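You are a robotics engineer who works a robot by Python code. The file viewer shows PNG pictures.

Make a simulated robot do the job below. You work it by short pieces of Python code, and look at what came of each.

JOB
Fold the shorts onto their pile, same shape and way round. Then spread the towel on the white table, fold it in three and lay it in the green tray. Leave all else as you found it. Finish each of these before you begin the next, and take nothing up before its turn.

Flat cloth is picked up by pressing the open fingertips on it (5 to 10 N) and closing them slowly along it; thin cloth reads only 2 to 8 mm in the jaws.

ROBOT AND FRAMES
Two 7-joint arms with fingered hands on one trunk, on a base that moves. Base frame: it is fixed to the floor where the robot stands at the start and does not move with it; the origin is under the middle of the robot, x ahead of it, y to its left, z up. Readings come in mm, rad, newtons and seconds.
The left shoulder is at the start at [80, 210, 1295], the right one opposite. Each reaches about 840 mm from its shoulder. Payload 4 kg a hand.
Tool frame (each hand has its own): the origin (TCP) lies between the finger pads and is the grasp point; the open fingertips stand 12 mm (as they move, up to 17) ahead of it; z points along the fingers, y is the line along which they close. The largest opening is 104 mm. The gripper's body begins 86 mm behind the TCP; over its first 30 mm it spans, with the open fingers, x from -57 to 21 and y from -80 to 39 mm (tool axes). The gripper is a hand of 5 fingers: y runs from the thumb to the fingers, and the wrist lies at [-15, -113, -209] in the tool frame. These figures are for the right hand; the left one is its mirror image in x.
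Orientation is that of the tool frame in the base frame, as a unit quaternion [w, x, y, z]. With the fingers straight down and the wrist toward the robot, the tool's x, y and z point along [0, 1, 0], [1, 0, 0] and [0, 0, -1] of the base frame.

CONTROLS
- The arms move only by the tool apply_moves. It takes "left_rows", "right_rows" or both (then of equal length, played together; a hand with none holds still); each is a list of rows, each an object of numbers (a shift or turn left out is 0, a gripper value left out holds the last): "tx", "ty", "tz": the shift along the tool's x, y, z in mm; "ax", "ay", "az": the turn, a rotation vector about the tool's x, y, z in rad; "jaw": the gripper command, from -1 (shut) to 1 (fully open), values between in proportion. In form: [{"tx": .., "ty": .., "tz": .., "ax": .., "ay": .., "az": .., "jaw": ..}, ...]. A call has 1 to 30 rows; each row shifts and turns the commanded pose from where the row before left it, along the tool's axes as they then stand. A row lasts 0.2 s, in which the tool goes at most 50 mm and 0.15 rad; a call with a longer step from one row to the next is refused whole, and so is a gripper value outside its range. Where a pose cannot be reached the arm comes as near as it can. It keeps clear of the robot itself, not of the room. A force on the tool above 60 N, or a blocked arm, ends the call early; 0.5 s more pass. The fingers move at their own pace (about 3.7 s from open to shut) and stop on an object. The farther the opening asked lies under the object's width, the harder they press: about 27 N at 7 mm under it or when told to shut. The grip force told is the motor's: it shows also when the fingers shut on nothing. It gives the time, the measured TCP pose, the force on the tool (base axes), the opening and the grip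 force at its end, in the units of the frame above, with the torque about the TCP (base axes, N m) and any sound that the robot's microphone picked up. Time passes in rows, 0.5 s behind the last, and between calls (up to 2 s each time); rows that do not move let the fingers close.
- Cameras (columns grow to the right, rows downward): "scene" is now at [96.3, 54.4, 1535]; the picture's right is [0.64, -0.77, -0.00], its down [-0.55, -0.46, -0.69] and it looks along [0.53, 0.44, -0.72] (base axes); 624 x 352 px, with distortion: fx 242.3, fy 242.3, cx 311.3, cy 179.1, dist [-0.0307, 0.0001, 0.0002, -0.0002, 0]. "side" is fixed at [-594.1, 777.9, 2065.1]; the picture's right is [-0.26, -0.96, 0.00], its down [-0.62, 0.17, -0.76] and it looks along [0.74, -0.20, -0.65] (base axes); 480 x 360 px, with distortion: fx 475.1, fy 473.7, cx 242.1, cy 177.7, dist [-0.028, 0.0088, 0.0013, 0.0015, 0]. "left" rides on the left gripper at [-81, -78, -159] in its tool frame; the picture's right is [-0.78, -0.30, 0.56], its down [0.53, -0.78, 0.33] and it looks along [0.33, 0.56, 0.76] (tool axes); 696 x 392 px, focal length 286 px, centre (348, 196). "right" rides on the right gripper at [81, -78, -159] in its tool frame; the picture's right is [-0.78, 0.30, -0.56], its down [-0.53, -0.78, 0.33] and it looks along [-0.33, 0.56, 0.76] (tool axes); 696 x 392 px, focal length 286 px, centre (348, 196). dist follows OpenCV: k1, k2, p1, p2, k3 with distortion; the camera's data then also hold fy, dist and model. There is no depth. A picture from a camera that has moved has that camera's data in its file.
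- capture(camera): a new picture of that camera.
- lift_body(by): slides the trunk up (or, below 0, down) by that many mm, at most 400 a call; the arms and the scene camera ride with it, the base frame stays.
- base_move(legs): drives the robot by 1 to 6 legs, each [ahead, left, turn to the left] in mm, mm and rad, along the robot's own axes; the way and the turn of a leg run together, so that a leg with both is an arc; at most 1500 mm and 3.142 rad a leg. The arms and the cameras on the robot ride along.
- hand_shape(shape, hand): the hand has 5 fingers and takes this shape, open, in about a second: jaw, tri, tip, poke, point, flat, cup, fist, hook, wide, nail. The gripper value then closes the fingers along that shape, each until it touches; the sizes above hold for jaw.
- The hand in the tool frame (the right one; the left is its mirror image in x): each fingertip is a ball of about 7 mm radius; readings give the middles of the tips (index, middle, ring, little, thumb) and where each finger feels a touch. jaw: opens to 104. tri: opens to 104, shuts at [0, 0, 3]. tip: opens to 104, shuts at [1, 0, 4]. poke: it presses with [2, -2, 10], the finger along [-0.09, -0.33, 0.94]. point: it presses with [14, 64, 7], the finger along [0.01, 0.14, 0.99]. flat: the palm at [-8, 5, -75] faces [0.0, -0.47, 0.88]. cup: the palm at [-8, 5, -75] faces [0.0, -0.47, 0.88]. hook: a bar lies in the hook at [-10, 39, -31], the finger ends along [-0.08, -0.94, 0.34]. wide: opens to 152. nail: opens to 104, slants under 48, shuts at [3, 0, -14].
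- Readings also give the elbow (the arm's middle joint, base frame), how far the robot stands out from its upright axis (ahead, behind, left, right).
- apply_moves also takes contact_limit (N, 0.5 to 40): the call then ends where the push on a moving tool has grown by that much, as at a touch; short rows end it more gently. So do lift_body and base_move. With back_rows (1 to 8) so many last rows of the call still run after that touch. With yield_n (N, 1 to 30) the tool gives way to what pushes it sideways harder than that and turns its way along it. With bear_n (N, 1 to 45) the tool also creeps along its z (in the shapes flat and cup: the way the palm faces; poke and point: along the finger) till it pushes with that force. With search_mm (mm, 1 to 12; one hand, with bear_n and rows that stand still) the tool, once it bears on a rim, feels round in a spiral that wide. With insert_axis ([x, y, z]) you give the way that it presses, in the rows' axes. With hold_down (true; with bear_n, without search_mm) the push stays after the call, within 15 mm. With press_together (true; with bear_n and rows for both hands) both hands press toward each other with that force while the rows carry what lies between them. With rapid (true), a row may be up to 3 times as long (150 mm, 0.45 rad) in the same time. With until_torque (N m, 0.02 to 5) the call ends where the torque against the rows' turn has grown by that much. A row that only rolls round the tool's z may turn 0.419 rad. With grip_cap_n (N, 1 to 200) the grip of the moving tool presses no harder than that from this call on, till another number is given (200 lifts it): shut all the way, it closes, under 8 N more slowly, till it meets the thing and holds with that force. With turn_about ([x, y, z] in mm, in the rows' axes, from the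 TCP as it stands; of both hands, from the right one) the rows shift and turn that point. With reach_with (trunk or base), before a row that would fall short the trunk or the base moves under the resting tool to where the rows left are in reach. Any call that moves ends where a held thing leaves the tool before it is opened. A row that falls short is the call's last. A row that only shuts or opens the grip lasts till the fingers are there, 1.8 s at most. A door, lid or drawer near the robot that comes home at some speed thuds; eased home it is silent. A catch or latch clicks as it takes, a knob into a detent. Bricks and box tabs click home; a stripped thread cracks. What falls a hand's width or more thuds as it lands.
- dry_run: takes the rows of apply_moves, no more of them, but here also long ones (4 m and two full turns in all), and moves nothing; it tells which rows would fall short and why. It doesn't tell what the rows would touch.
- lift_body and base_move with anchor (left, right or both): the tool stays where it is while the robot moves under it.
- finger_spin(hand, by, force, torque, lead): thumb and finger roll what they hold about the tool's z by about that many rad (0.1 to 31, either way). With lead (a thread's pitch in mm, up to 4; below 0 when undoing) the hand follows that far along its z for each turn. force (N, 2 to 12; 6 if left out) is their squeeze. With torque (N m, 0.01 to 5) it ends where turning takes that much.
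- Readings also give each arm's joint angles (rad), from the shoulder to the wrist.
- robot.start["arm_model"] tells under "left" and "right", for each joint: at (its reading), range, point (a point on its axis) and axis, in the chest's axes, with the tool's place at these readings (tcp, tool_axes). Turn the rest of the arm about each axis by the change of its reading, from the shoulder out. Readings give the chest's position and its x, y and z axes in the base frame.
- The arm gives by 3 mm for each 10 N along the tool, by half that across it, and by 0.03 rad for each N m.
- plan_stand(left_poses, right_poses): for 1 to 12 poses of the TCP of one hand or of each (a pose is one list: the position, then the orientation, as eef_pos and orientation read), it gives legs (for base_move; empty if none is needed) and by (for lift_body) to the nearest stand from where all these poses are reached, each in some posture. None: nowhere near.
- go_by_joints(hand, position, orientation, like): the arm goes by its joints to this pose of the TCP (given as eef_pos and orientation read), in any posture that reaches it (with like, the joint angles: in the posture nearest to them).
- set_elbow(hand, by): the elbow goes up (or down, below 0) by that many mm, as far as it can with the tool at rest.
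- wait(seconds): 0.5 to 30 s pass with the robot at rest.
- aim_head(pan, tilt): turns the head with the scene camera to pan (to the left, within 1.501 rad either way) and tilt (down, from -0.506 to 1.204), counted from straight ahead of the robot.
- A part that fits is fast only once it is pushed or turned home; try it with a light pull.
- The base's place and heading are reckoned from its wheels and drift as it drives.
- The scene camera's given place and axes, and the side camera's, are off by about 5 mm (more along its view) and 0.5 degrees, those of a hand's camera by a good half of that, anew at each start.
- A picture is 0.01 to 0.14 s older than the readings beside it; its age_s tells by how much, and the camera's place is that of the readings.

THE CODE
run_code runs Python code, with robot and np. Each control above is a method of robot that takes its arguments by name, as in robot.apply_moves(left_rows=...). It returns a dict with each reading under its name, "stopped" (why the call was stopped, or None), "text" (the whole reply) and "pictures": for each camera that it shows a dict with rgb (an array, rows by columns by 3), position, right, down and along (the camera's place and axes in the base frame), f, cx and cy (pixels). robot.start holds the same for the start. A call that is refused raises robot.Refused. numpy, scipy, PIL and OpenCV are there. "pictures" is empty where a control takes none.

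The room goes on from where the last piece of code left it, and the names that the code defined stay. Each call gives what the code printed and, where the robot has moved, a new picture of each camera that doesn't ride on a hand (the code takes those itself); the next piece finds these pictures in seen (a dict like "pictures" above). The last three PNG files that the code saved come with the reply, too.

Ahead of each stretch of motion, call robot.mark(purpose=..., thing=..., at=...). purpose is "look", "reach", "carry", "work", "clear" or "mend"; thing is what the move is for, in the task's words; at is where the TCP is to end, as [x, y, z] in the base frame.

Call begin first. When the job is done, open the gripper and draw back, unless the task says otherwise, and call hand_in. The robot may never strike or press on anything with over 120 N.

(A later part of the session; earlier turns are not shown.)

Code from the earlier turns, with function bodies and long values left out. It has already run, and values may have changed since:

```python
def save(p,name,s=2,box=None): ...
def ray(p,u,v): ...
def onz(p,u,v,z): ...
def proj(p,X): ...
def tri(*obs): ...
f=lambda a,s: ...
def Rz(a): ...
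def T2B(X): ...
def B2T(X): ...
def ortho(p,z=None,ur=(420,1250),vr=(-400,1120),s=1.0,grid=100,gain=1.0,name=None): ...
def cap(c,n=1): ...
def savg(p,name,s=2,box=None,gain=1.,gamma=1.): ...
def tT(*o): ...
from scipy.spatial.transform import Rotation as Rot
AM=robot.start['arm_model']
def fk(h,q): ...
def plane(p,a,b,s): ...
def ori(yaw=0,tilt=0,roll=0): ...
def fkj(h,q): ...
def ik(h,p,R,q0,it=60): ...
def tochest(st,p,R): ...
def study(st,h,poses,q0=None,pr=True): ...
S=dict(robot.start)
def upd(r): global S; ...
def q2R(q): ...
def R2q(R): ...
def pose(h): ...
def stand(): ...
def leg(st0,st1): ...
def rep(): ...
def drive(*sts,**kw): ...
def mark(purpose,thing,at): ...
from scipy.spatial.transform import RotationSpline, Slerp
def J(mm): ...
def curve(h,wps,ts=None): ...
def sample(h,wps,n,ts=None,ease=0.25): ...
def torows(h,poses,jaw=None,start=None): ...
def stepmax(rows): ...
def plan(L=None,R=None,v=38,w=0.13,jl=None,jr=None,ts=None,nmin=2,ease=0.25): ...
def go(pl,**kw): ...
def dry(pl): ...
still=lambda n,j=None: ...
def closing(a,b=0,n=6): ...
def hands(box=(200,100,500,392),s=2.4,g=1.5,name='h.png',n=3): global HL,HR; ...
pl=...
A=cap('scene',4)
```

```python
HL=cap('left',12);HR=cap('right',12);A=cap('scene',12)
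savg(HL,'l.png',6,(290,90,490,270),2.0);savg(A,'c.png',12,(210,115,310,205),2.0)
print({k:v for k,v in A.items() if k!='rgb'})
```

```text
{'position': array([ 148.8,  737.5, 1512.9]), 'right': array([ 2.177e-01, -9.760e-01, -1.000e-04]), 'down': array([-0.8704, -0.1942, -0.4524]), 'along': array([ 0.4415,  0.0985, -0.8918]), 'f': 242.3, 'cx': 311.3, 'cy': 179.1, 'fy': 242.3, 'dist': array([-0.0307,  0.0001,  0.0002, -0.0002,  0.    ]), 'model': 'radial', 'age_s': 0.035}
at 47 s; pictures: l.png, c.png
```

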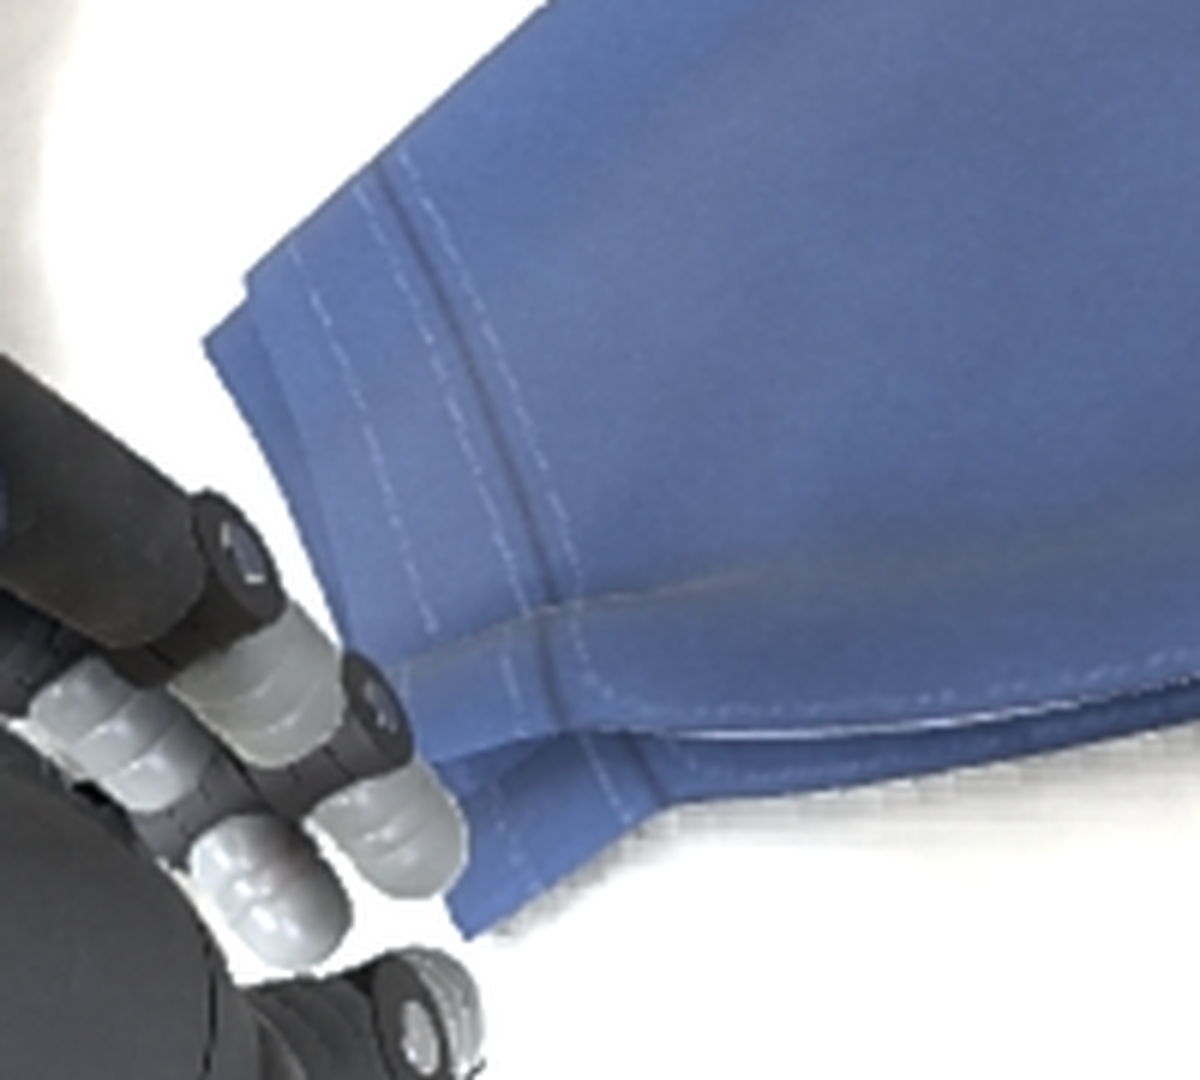

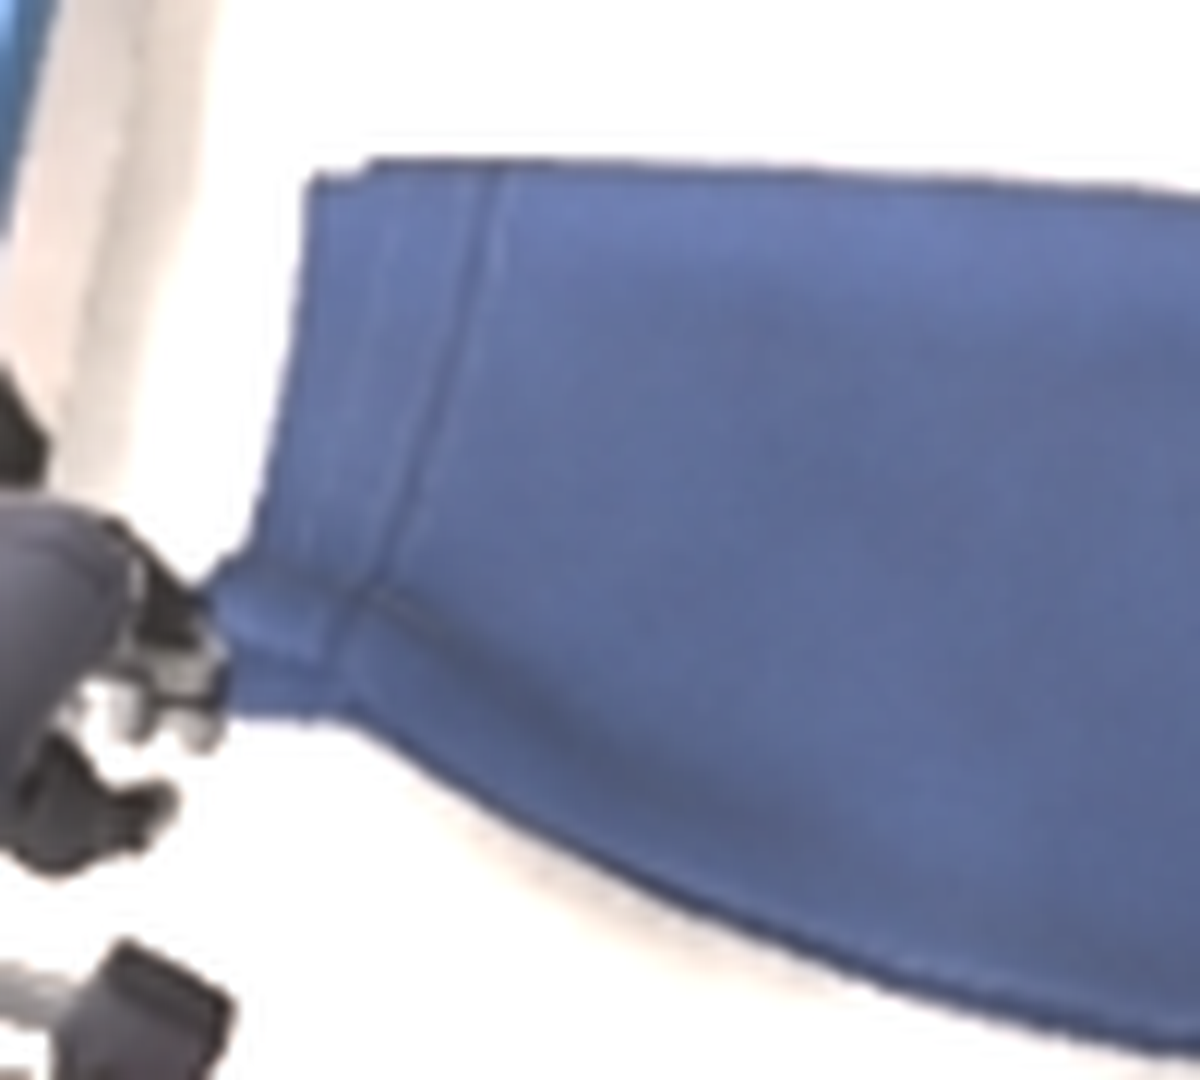

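```python
def pair(c,yaw,tilt,half=68,d=30):
    "both hands on a line across the heading yaw, turned inward by d"
    M=Rz(np.radians(yaw))@Rot.from_euler('y',-tilt,degrees=True).as_matrix(); c=np.array(c,float)
    return (c+M@[0,half,0],M@ori(-d)),(c-M@[0,half,0],M@ori(d))
def marg(h,q):
    rg=np.array(AM[h]['range']); m=np.minimum(q-rg[:,0],rg[:,1]-q); return m.min()
res=[]
for hd in(-30,-45,-60):
  for u in(230,300,370):
    for v in(900,1000,1100,1200):
        if np.hypot(630-u,max(0,abs(v-990)-20))<320: continue
        st=(u,v,hd,1295); a,b=pair((772,932,815),-90,0)
        ql,el=study(st,'left',[a],S['left_joint angles'],False); qr,er=study(st,'right',[b],[-0.8,0.5,0,1.4,-0.3,-1.4,1.0],False)
        if max(el,er)<1: print(st,round(marg('left',ql),2),round(marg('right',qr),2),ql.round(2),qr.round(2))
st=(105,40,0,1295)
seq=[pair((770,-12,1315),0,35),pair((650,-12,1180),0,25),pair((540,-12,1075),0,15),pair((700,-12,1020),0,5),pair((800,-12,865),0,0)]
study(st,'left',[s[0] for s in seq],[0.3,0.8,-0.5,1.5,0.3,-1.3,0]);study(st,'right',[s[1] for s in seq],[0,0.8,0,1.5,0,-1.3,0])
```

```text
(230, 1000, -30, 1295) 0.26 0.44 [ 0.39  0.97 -0.6   0.29  1.16 -1.41 -1.95] [-1.02  0.84 -0.04  0.48 -0.63 -1.36  1.72]
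(300, 900, -30, 1295) 0.34 0.42 [ 0.78  0.59 -0.59  0.95  0.93 -1.67 -1.88] [-1.25  0.85 -0.07  0.46 -0.57 -1.5   1.92]
(300, 1000, -30, 1295) 0.51 0.47 [ 0.56  0.66 -0.65  0.86  1.03 -1.5  -1.72] [-1.08  0.57 -0.05  0.91 -0.62 -1.54  1.68]
(300, 1100, -30, 1295) 0.58 0.55 [ 0.29  0.81 -0.71  0.62  1.18 -1.31 -1.63] [-0.89  0.4  -0.01  1.15 -0.64 -1.46  1.46]
(370, 1200, -30, 1295) 0.6 0.63 [ 0.07  0.82 -0.8   0.64  1.23 -1.14 -1.41] [-0.71  0.09  0.04  1.52 -0.61 -1.37  1.24]
(230, 1100, -45, 1295) 0.43 0.35 [ 0.58  0.87 -0.55  0.47  1.09 -1.39 -1.8 ] [-1.01  0.89 -0.1   0.38 -0.59 -1.18  1.55]
(300, 1000, -45, 1295) 0.35 0.58 [ 0.9   0.48 -0.47  1.08  0.84 -1.66 -1.78] [-1.22  0.74 -0.15  0.65 -0.55 -1.42  1.68]
(300, 1100, -45, 1295) 0.55 0.64 [ 0.69  0.6  -0.58  0.93  0.97 -1.46 -1.61] [-1.02  0.58 -0.1   0.9  -0.59 -1.37  1.46]
(300, 1200, -45, 1295) 0.59 0.75 [ 0.42  0.8  -0.66  0.63  1.14 -1.25 -1.54] [-0.82  0.51 -0.04  1.   -0.59 -1.25  1.24]
(370, 1200, -45, 1295) 0.74 0.68 [ 0.49  0.59 -0.72  0.99  1.01 -1.27 -1.34] [-0.82  0.27 -0.05  1.32 -0.58 -1.32  1.21]
(300, 1000, -60, 1295) 0.2 0.32 [ 1.17  0.37 -0.23  1.19  0.68 -1.81 -1.93] [-1.39  0.91 -0.24  0.36 -0.48 -1.27  1.69]
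(300, 1100, -60, 1295) 0.38 0.6 [ 0.98  0.44 -0.35  1.11  0.79 -1.63 -1.71] [-1.18  0.75 -0.2   0.63 -0.52 -1.25  1.47]
(300, 1200, -60, 1295) 0.6 0.67 [ 0.8   0.6  -0.5   0.91  0.93 -1.41 -1.54] [-0.98  0.71 -0.15  0.7  -0.52 -1.14  1.26]
(370, 1200, -60, 1295) 0.57 0.76 [ 0.8   0.38 -0.5   1.21  0.82 -1.44 -1.43] [-0.95  0.43 -0.15  1.1  -0.53 -1.25  1.18]
l [ 770.   56. 1315.] err 0.0 [ 0.04  1.29 -0.52  1.39  0.36 -1.32  0.02] elb [ 465.  270. 1195.]
l [ 650.   56. 1180.] err 0.0 [ 0.14  0.88 -0.67  1.87  0.26 -1.53  0.18] elb [ 401.  291. 1093.]
l [ 540.   56. 1075.] err 0.0 [ 0.23  0.48 -0.87  2.15  0.09 -1.6   0.23] elb [ 302.  293. 1023.]
l [ 700.   56. 1020.] err 0.0 [ 0.16  0.81 -0.73  1.4   0.44 -1.29  0.1 ] elb [ 387.  294. 1079.]
l [800.  56. 865.] err 0.0 [-0.12  1.04 -0.64  0.35  0.74 -0.7  -0.29] elb [ 433.  231. 1130.]
r [ 770.  -80. 1315.] err 0.0 [ 0.01  1.18 -0.09  1.47  0.32 -1.44 -0.38] elb [ 452. -175. 1161.]
r [ 650.  -80. 1180.] err 0.0 [ 0.06  0.71 -0.16  1.97  0.31 -1.62 -0.29] elb [ 364. -185. 1056.]
r [ 540.  -80. 1075.] err 0.0 [ 0.11  0.26 -0.22  2.26  0.26 -1.64 -0.3 ] elb [ 240. -181. 1000.]
r [ 700.  -80. 1020.] err 0.0 [ 0.09  0.66 -0.21  1.48  0.36 -1.43 -0.34] elb [ 350. -191. 1046.]
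r [800. -80. 865.] err 0.0 [ 0.01  0.92 -0.19  0.5   0.5  -0.86 -0.6 ] elb [ 411. -177. 1099.]
at 47 s; pictures: none, as the robot has not moved
```

```python
def rel(st_from,st_to,pr):
    "the pose that becomes pr after driving from st_from to st_to"
    p,R=pr; M=Rz(np.radians(st_from[2]-st_to[2])); p=np.array(p,float)
    return M@(p-[st_to[0],st_to[1],0])+[st_from[0],st_from[1],0], M@R
ST2=(285,1050,-35)
a,b=pair((772,925,940),-90,0); a=rel(stand(),ST2,a); b=rel(stand(),ST2,b)
pl=plan(L=[(a[0]*.5+pose('left')[0]*.5+[0,0,25],Slerp([0,1],Rot.from_matrix([pose('left')[1],a[1]]))(.5).as_matrix()),a],R=[(b[0]*.5+pose('right')[0]*.5+[0,0,25],Slerp([0,1],Rot.from_matrix([pose('right')[1],b[1]]))(.5).as_matrix()),b],ts=[.5,1],jl=38,jr=38,v=40,w=.14)
print(a[0],b[0]); dry(pl)
```

```text
[732.22549172 907.16578025 940.        ] [621.39515491 828.34550086 940.        ]
12 rows every row is in reach
left fingertips at the last pose, as now bent (base frame): [[519.0, 1032.0, 936.0], [535.0, 1037.0, 936.0], [551.0, 1041.0, 940.0], [565.0, 1045.0, 952.0], [519.0, 1052.0, 937.0]]
right fingertips at the last pose, as now bent (base frame): [[440.0, 946.0, 937.0], [437.0, 929.0, 937.0], [433.0, 913.0, 941.0], [433.0, 898.0, 953.0], [421.0, 944.0, 938.0]]
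at 47 s; pictures: scene, side
```

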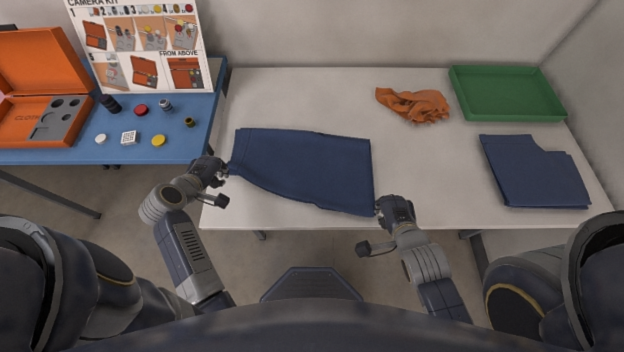

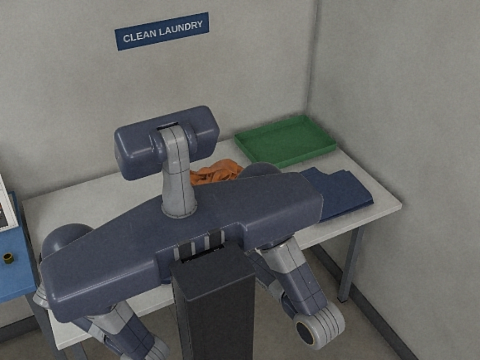

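```python
mark('reach','shorts',(840,925,815))
r=go(pl); r=drive(ST2); rep()
HL=cap('left',6);HR=cap('right',6);A=cap('scene',6)
savg(HL,'l.png',2,None,1.6);savg(HR,'r.png',2,None,1.6)
ortho(A,z=803,name='o1.png',ur=(450,1100),vr=(350,1100),s=1.5,grid=50,gain=1.5)
```

```text
t 53.9 stopped None stand [ 284.5 1051.3  -33.1 1295.6]
left [840.7 946.  939.2] z [-0. -0. -1.] y [-0.47 -0.88  0.  ] F [-1.2  0.3 -1.2] open 37.4 grip 0.0 elb [ 662. 1199. 1070.] q [ 0.59  0.78 -0.61  1.13  1.08 -1.7  -1.39]
right [705.2 941.5 940.9] z [ 0.  0. -1.] y [ 0.53 -0.85 -0.  ] F [ 0.  -0.8 -0.5] open 38.7 grip 0.0 elb [ 436.  811. 1075.] q [-0.54  0.79 -0.89  1.25 -0.06 -1.88  1.65]
at 54 s; pictures: scene, side, l.png, r.png, o1.png
```

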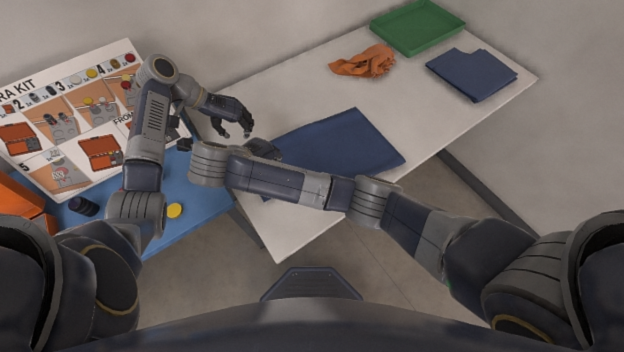

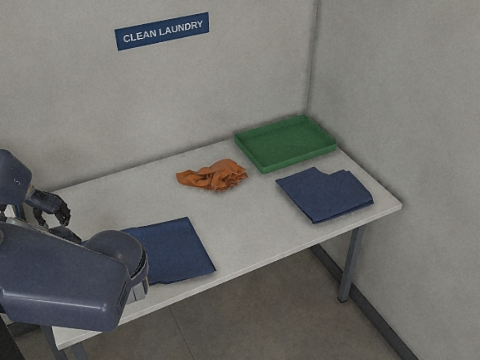

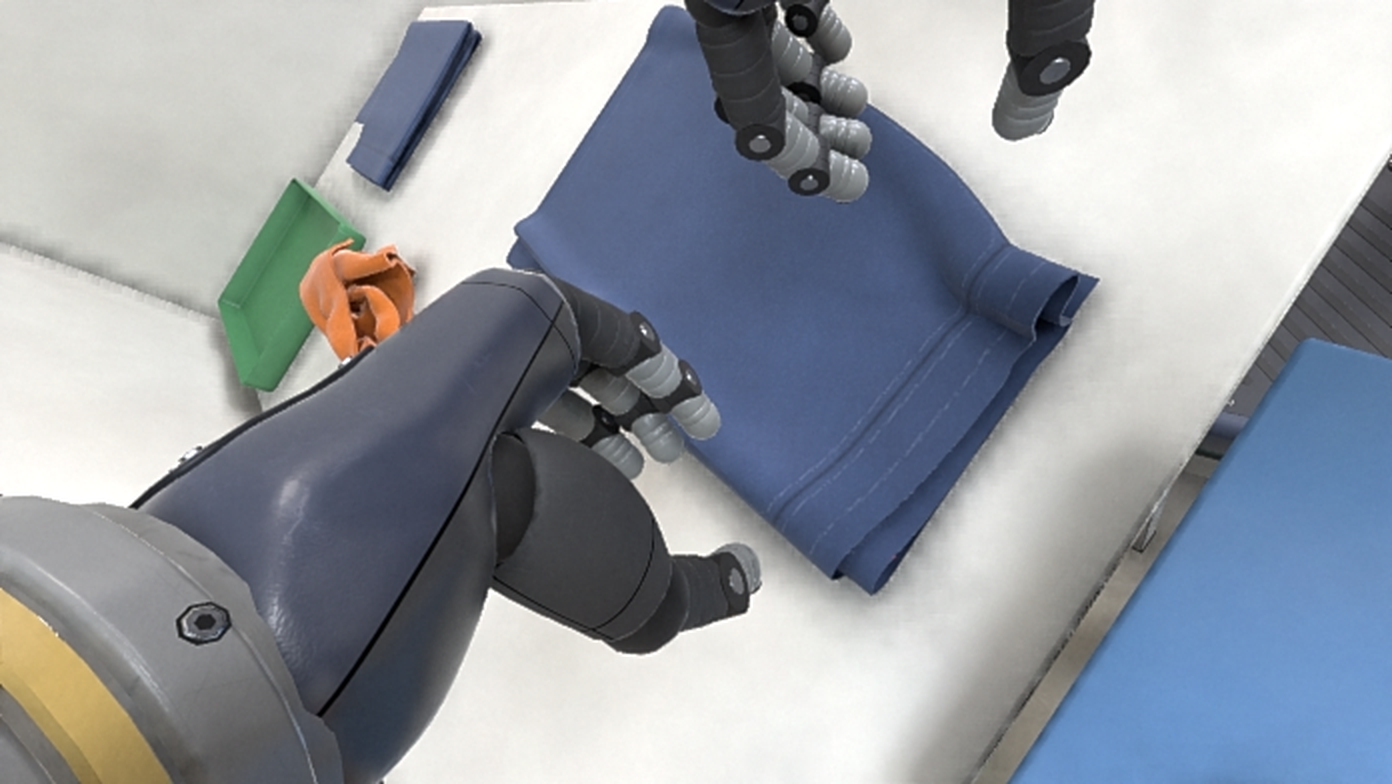

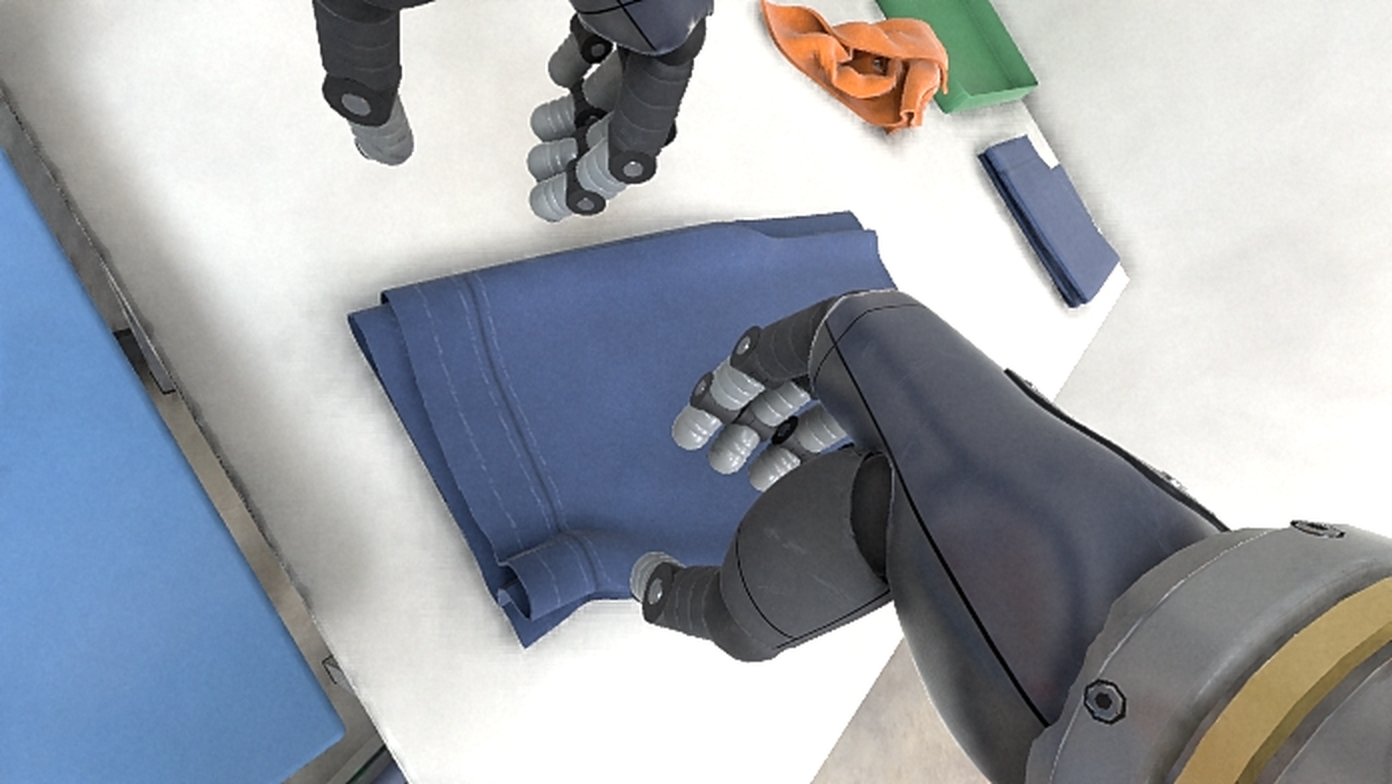

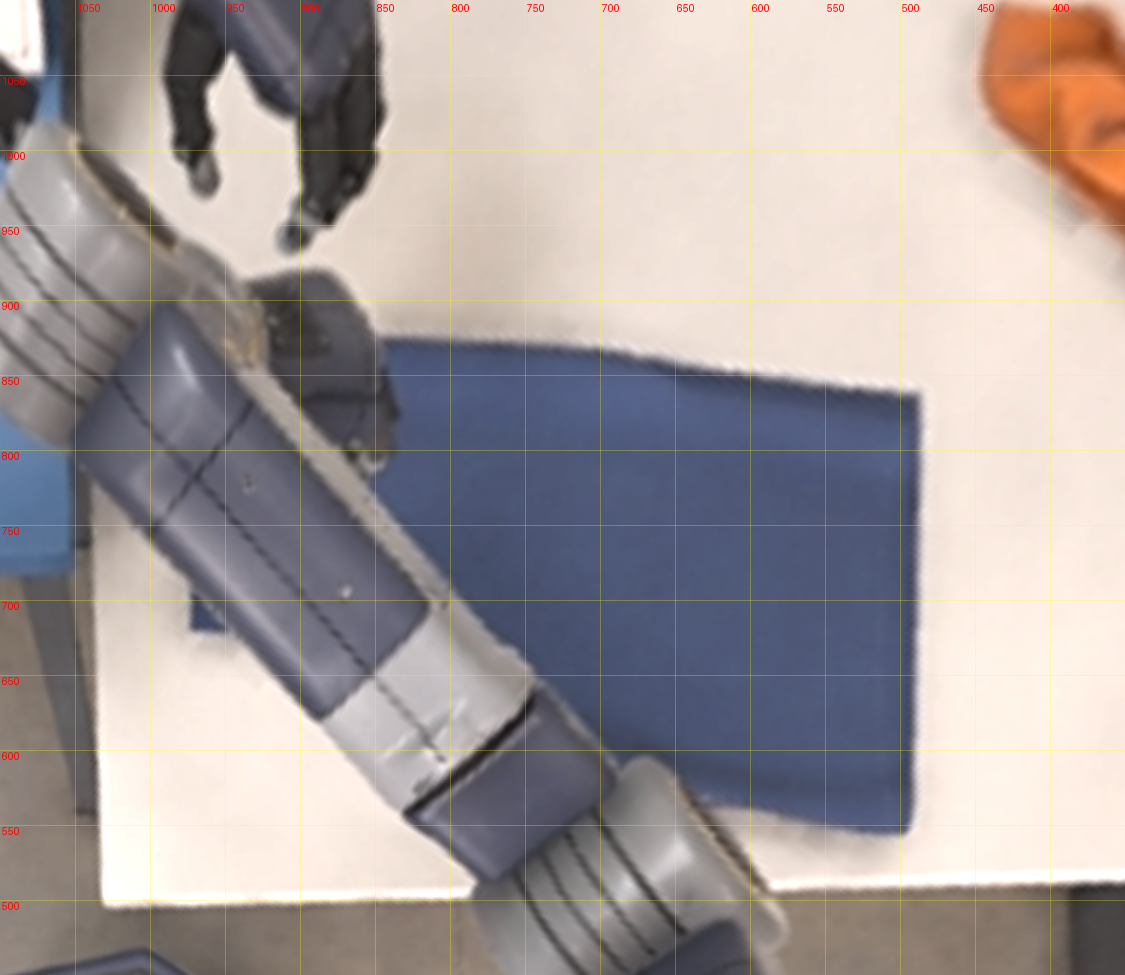

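```python
for n,a,b in[('bot outer',(1098,279),(527,647)),('top centre',(835,579),(383,291)),('bot centre',(874,594),(349,314)),('valley',(1035,341),(499,564)),('seam valley',(968,309),(564,532)),('top mid',(949,453),(425,401)),('hem in top',(515,229),(875,231)),('hem in bot',(507,262),(850,212))]:
    print(n,tT((HL,*f(a,2)),(HR,*f(b,2))))
ortho(HL,z=806,name='o1.png',ur=(620,920),vr=(780,1040),s=3,grid=20,gain=1.7);ortho(HR,z=806,name='o2.png',ur=(620,920),vr=(780,1040),s=3,grid=20,gain=1.7)
```

```text
bot outer (array([674., 976., 820.]), [0.1, 0.1])
top centre (array([854., 955., 823.]), [0.6, 0.6])
bot centre (array([848., 973., 821.]), [0.5, 0.5])
valley (array([713., 972., 828.]), [0.0, 0.0])
seam valley (array([709., 937., 825.]), [0.1, 0.1])
top mid (array([782., 984., 885.]), [1.7, 1.7])
hem in top (array([789., 516., 826.]), [1.4, 1.4])
hem in bot (array([821., 506., 810.]), [2.0, 2.0])
at 54 s; pictures: o1.png, o2.png
```

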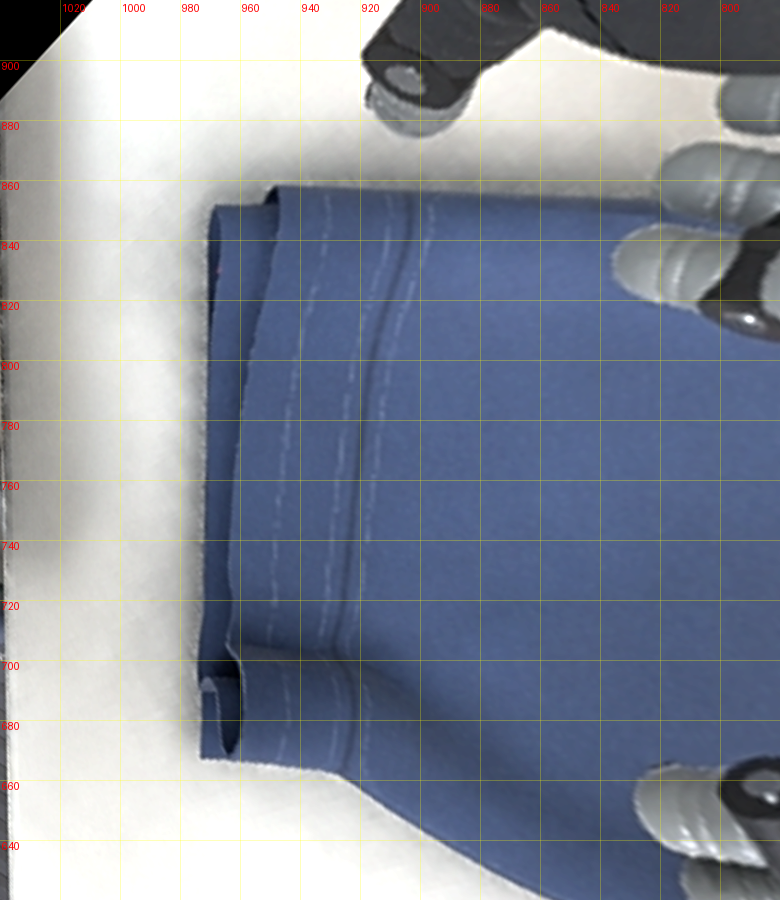

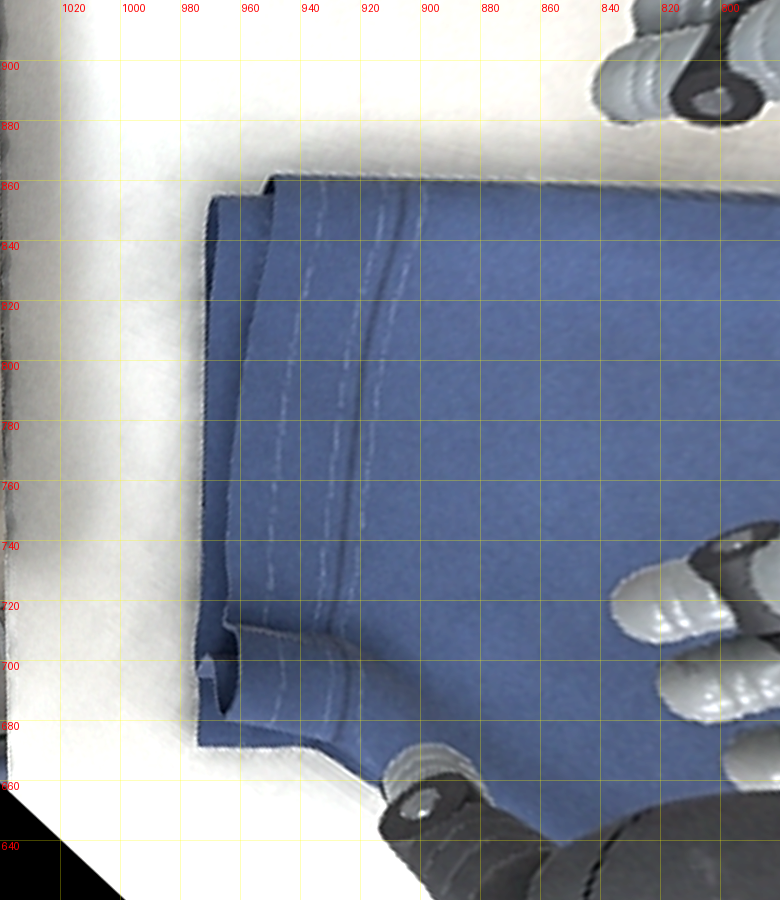

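```python
a=(np.array([836,939,824.]),ori(-120)); b=(np.array([708,944,824.]),ori(-60))
pl=plan(L=[(a[0]+[0,0,30],a[1]),a],R=[(b[0]+[0,0,30],b[1]),b],ts=[.7,1],v=24); dry(pl)
r=go(pl); rep()
r=upd(robot.apply_moves(left_rows=still(6),right_rows=still(6),bear_n=8)); rep(); hands()
```

```text
7 rows every row is in reach
left fingertips at the last pose, as now bent (base frame): [[603.0, 1072.0, 820.0], [619.0, 1067.0, 820.0], [635.0, 1061.0, 823.0], [648.0, 1054.0, 836.0], [624.0, 1121.0, 821.0]]
right fingertips at the last pose, as now bent (base frame): [[512.0, 1058.0, 821.0], [499.0, 1046.0, 821.0], [487.0, 1035.0, 825.0], [478.0, 1024.0, 837.0], [472.0, 1093.0, 822.0]]
t 56.5 stopped None stand [ 284.6 1051.3  -33.1 1295.6]
left [835.4 938.6 823.9] z [-0. -0. -1.] y [-0.5  -0.86  0.  ] F [-1.   0.1  2.4] open 37.4 grip 0.0 elb [ 646. 1185. 1057.] q [ 0.51  0.7  -0.62  0.82  1.04 -1.47 -1.66]
right [707.9 944.1 824.6] z [-0. -0. -1.] y [ 0.5  -0.87  0.  ] F [-0.9  0.6 -0.6] open 38.4 grip 0.0 elb [ 418.  830. 1059.] q [-0.64  0.7  -0.88  0.92 -0.11 -1.58  1.81]
t 58.2 stopped None stand [ 284.6 1051.3  -33.1 1295.7]
left [835.4 938.9 815.9] z [ 0. -0. -1.] y [-0.5  -0.86  0.  ] F [-2.8  1.   4.8] open 37.7 grip 0.1 elb [ 646. 1183. 1057.] q [ 0.5   0.7  -0.62  0.79  1.05 -1.45 -1.69]
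right [708.8 944.4 816.5] z [ 0. -0. -1.] y [ 0.5  -0.87  0.  ] F [-0.3 -0.   6.8] open 36.5 grip 0.0 elb [ 418.  832. 1058.] q [-0.65  0.7  -0.87  0.88 -0.11 -1.55  1.82]
at 58 s; pictures: scene, side, h.png
```

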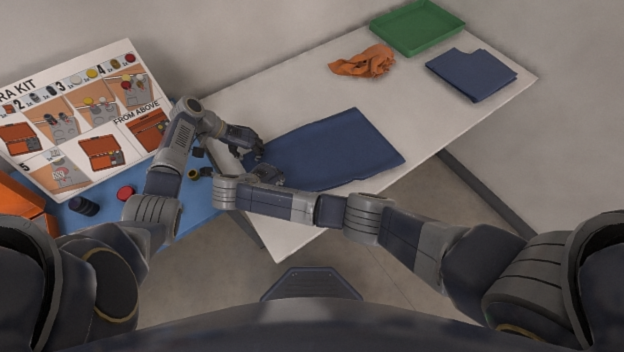

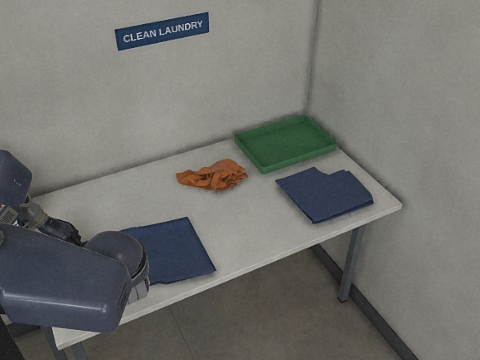

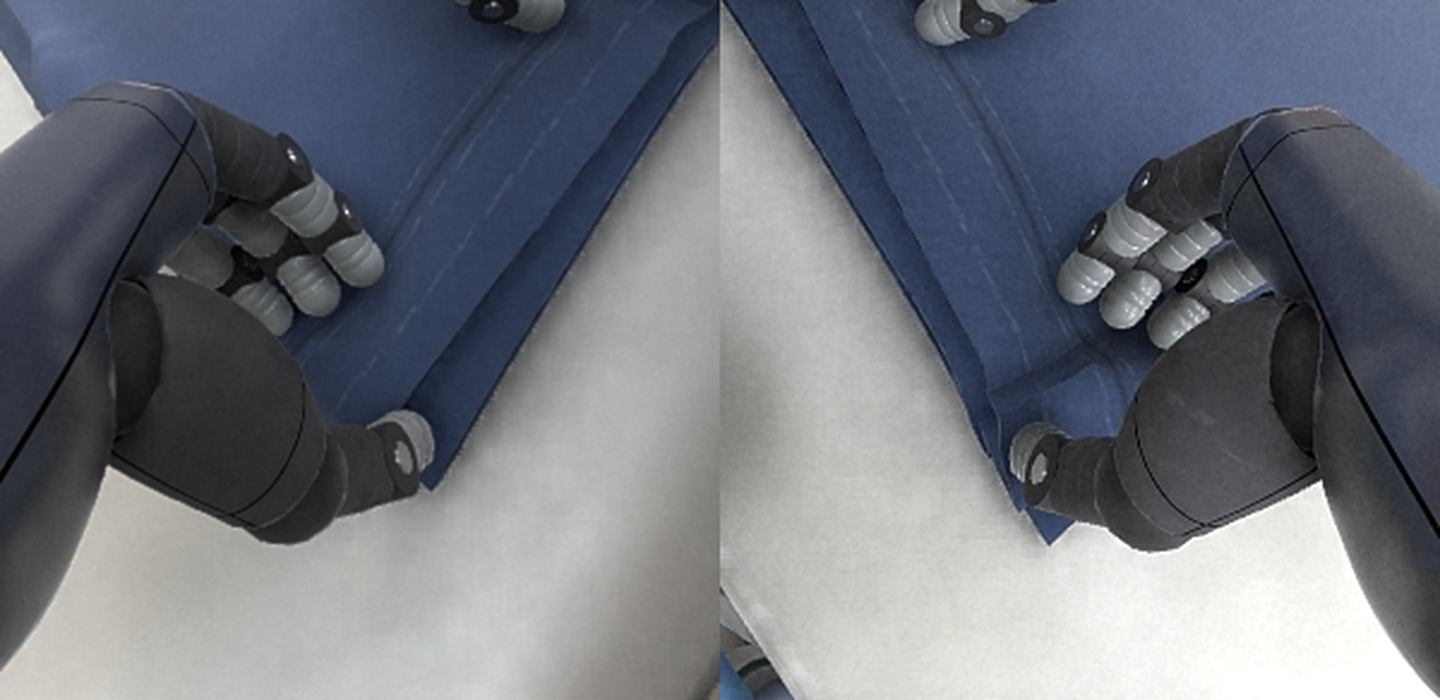

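```python
r=upd(robot.apply_moves(left_rows=still(2)+closing(38,0,3),right_rows=still(2)+closing(38,0,3),bear_n=8)); rep(); print(S['left_fingertips'],S['right_fingertips']); hands((100,0,696,392),1.25); hands(name='h2.png')
```

```text
t 60.5 stopped None stand [ 284.6 1051.3  -33.1 1295.8]
left [834.3 937.1 815.5] z [-0.   -0.01 -1.  ] y [-0.5  -0.86  0.01] F [-3.9  2.1 10.3] open 9.0 grip 27.0 elb [ 647. 1181. 1058.] q [ 0.5   0.71 -0.62  0.77  1.05 -1.45 -1.7 ]
right [709.1 942.9 815.6] z [ 0.01 -0.   -1.  ] y [ 0.5  -0.87  0.01] F [ 0.5 -1.   9.4] open 9.4 grip 27.7 elb [ 418.  832. 1059.] q [-0.65  0.7  -0.87  0.88 -0.12 -1.54  1.83]
[[-6.0, 11.9, 4.2], [10.5, 9.6, 1.8], [28.0, 7.4, -1.0], [43.5, 8.7, -12.0], [-2.7, 0.2, -2.2]] [[8.6, 10.2, 3.1], [-11.7, 12.8, 3.8], [-27.6, 7.8, 0.5], [-43.2, 9.3, -11.7], [3.6, -3.6, -0.8]]
at 61 s; pictures: scene, side, h.png, h2.png
```

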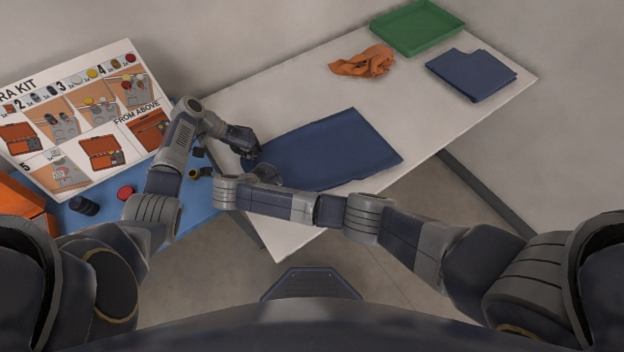

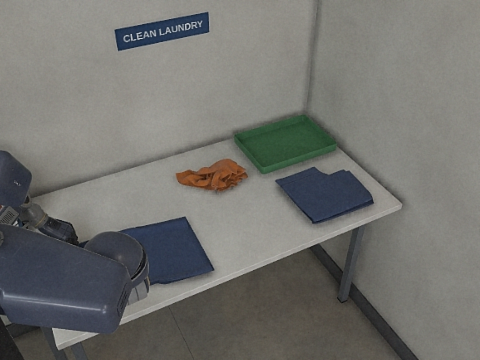

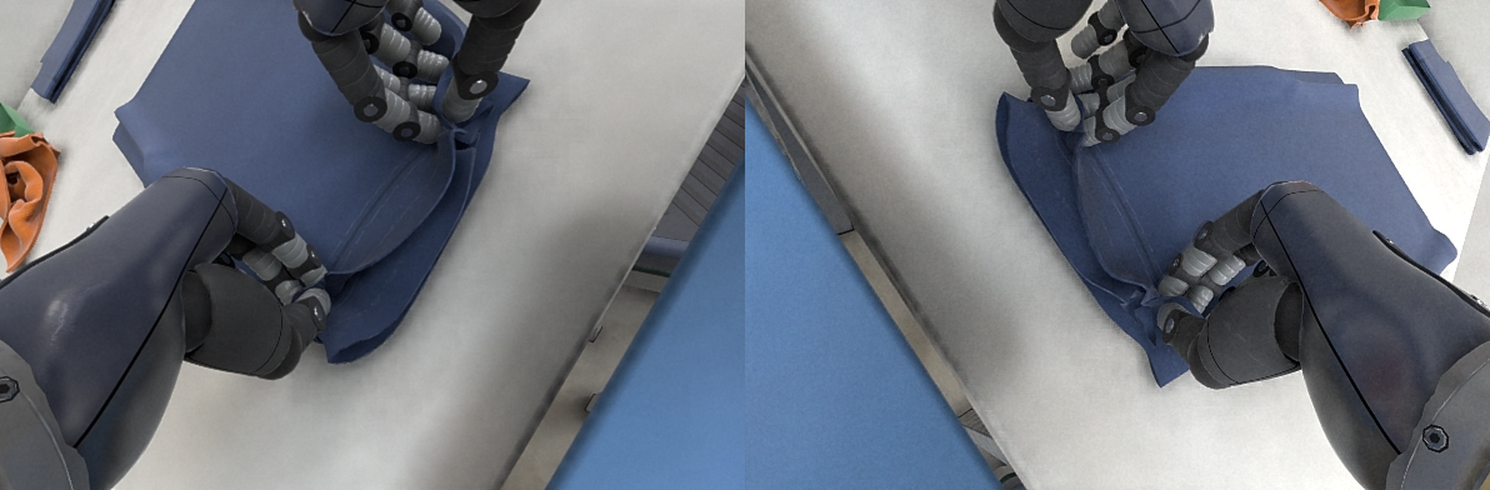

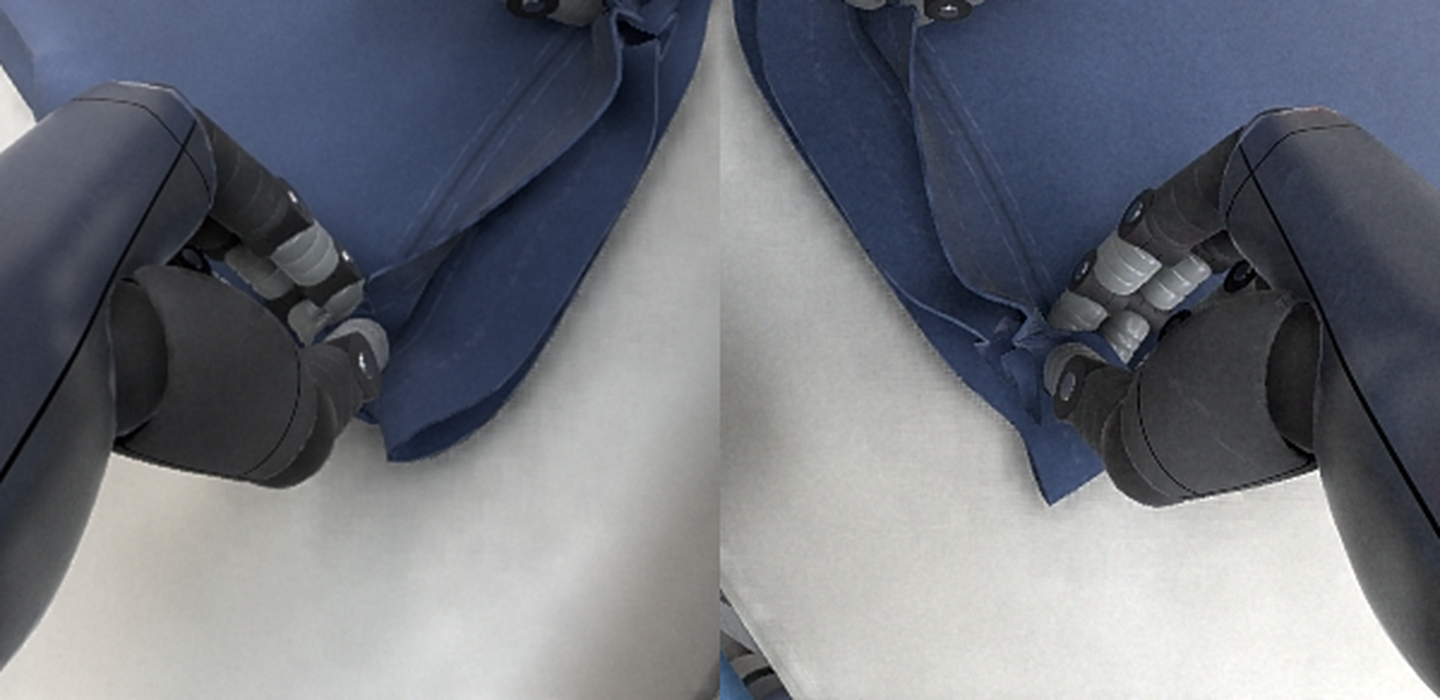

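```python
HL=cap('left',16);HR=cap('right',16)
savg(HL,'l.png',5,(300,10,560,310),2.6);savg(HR,'r.png',5,(180,20,440,320),2.6)
```

```text
at 61 s; pictures: l.png, r.png
```

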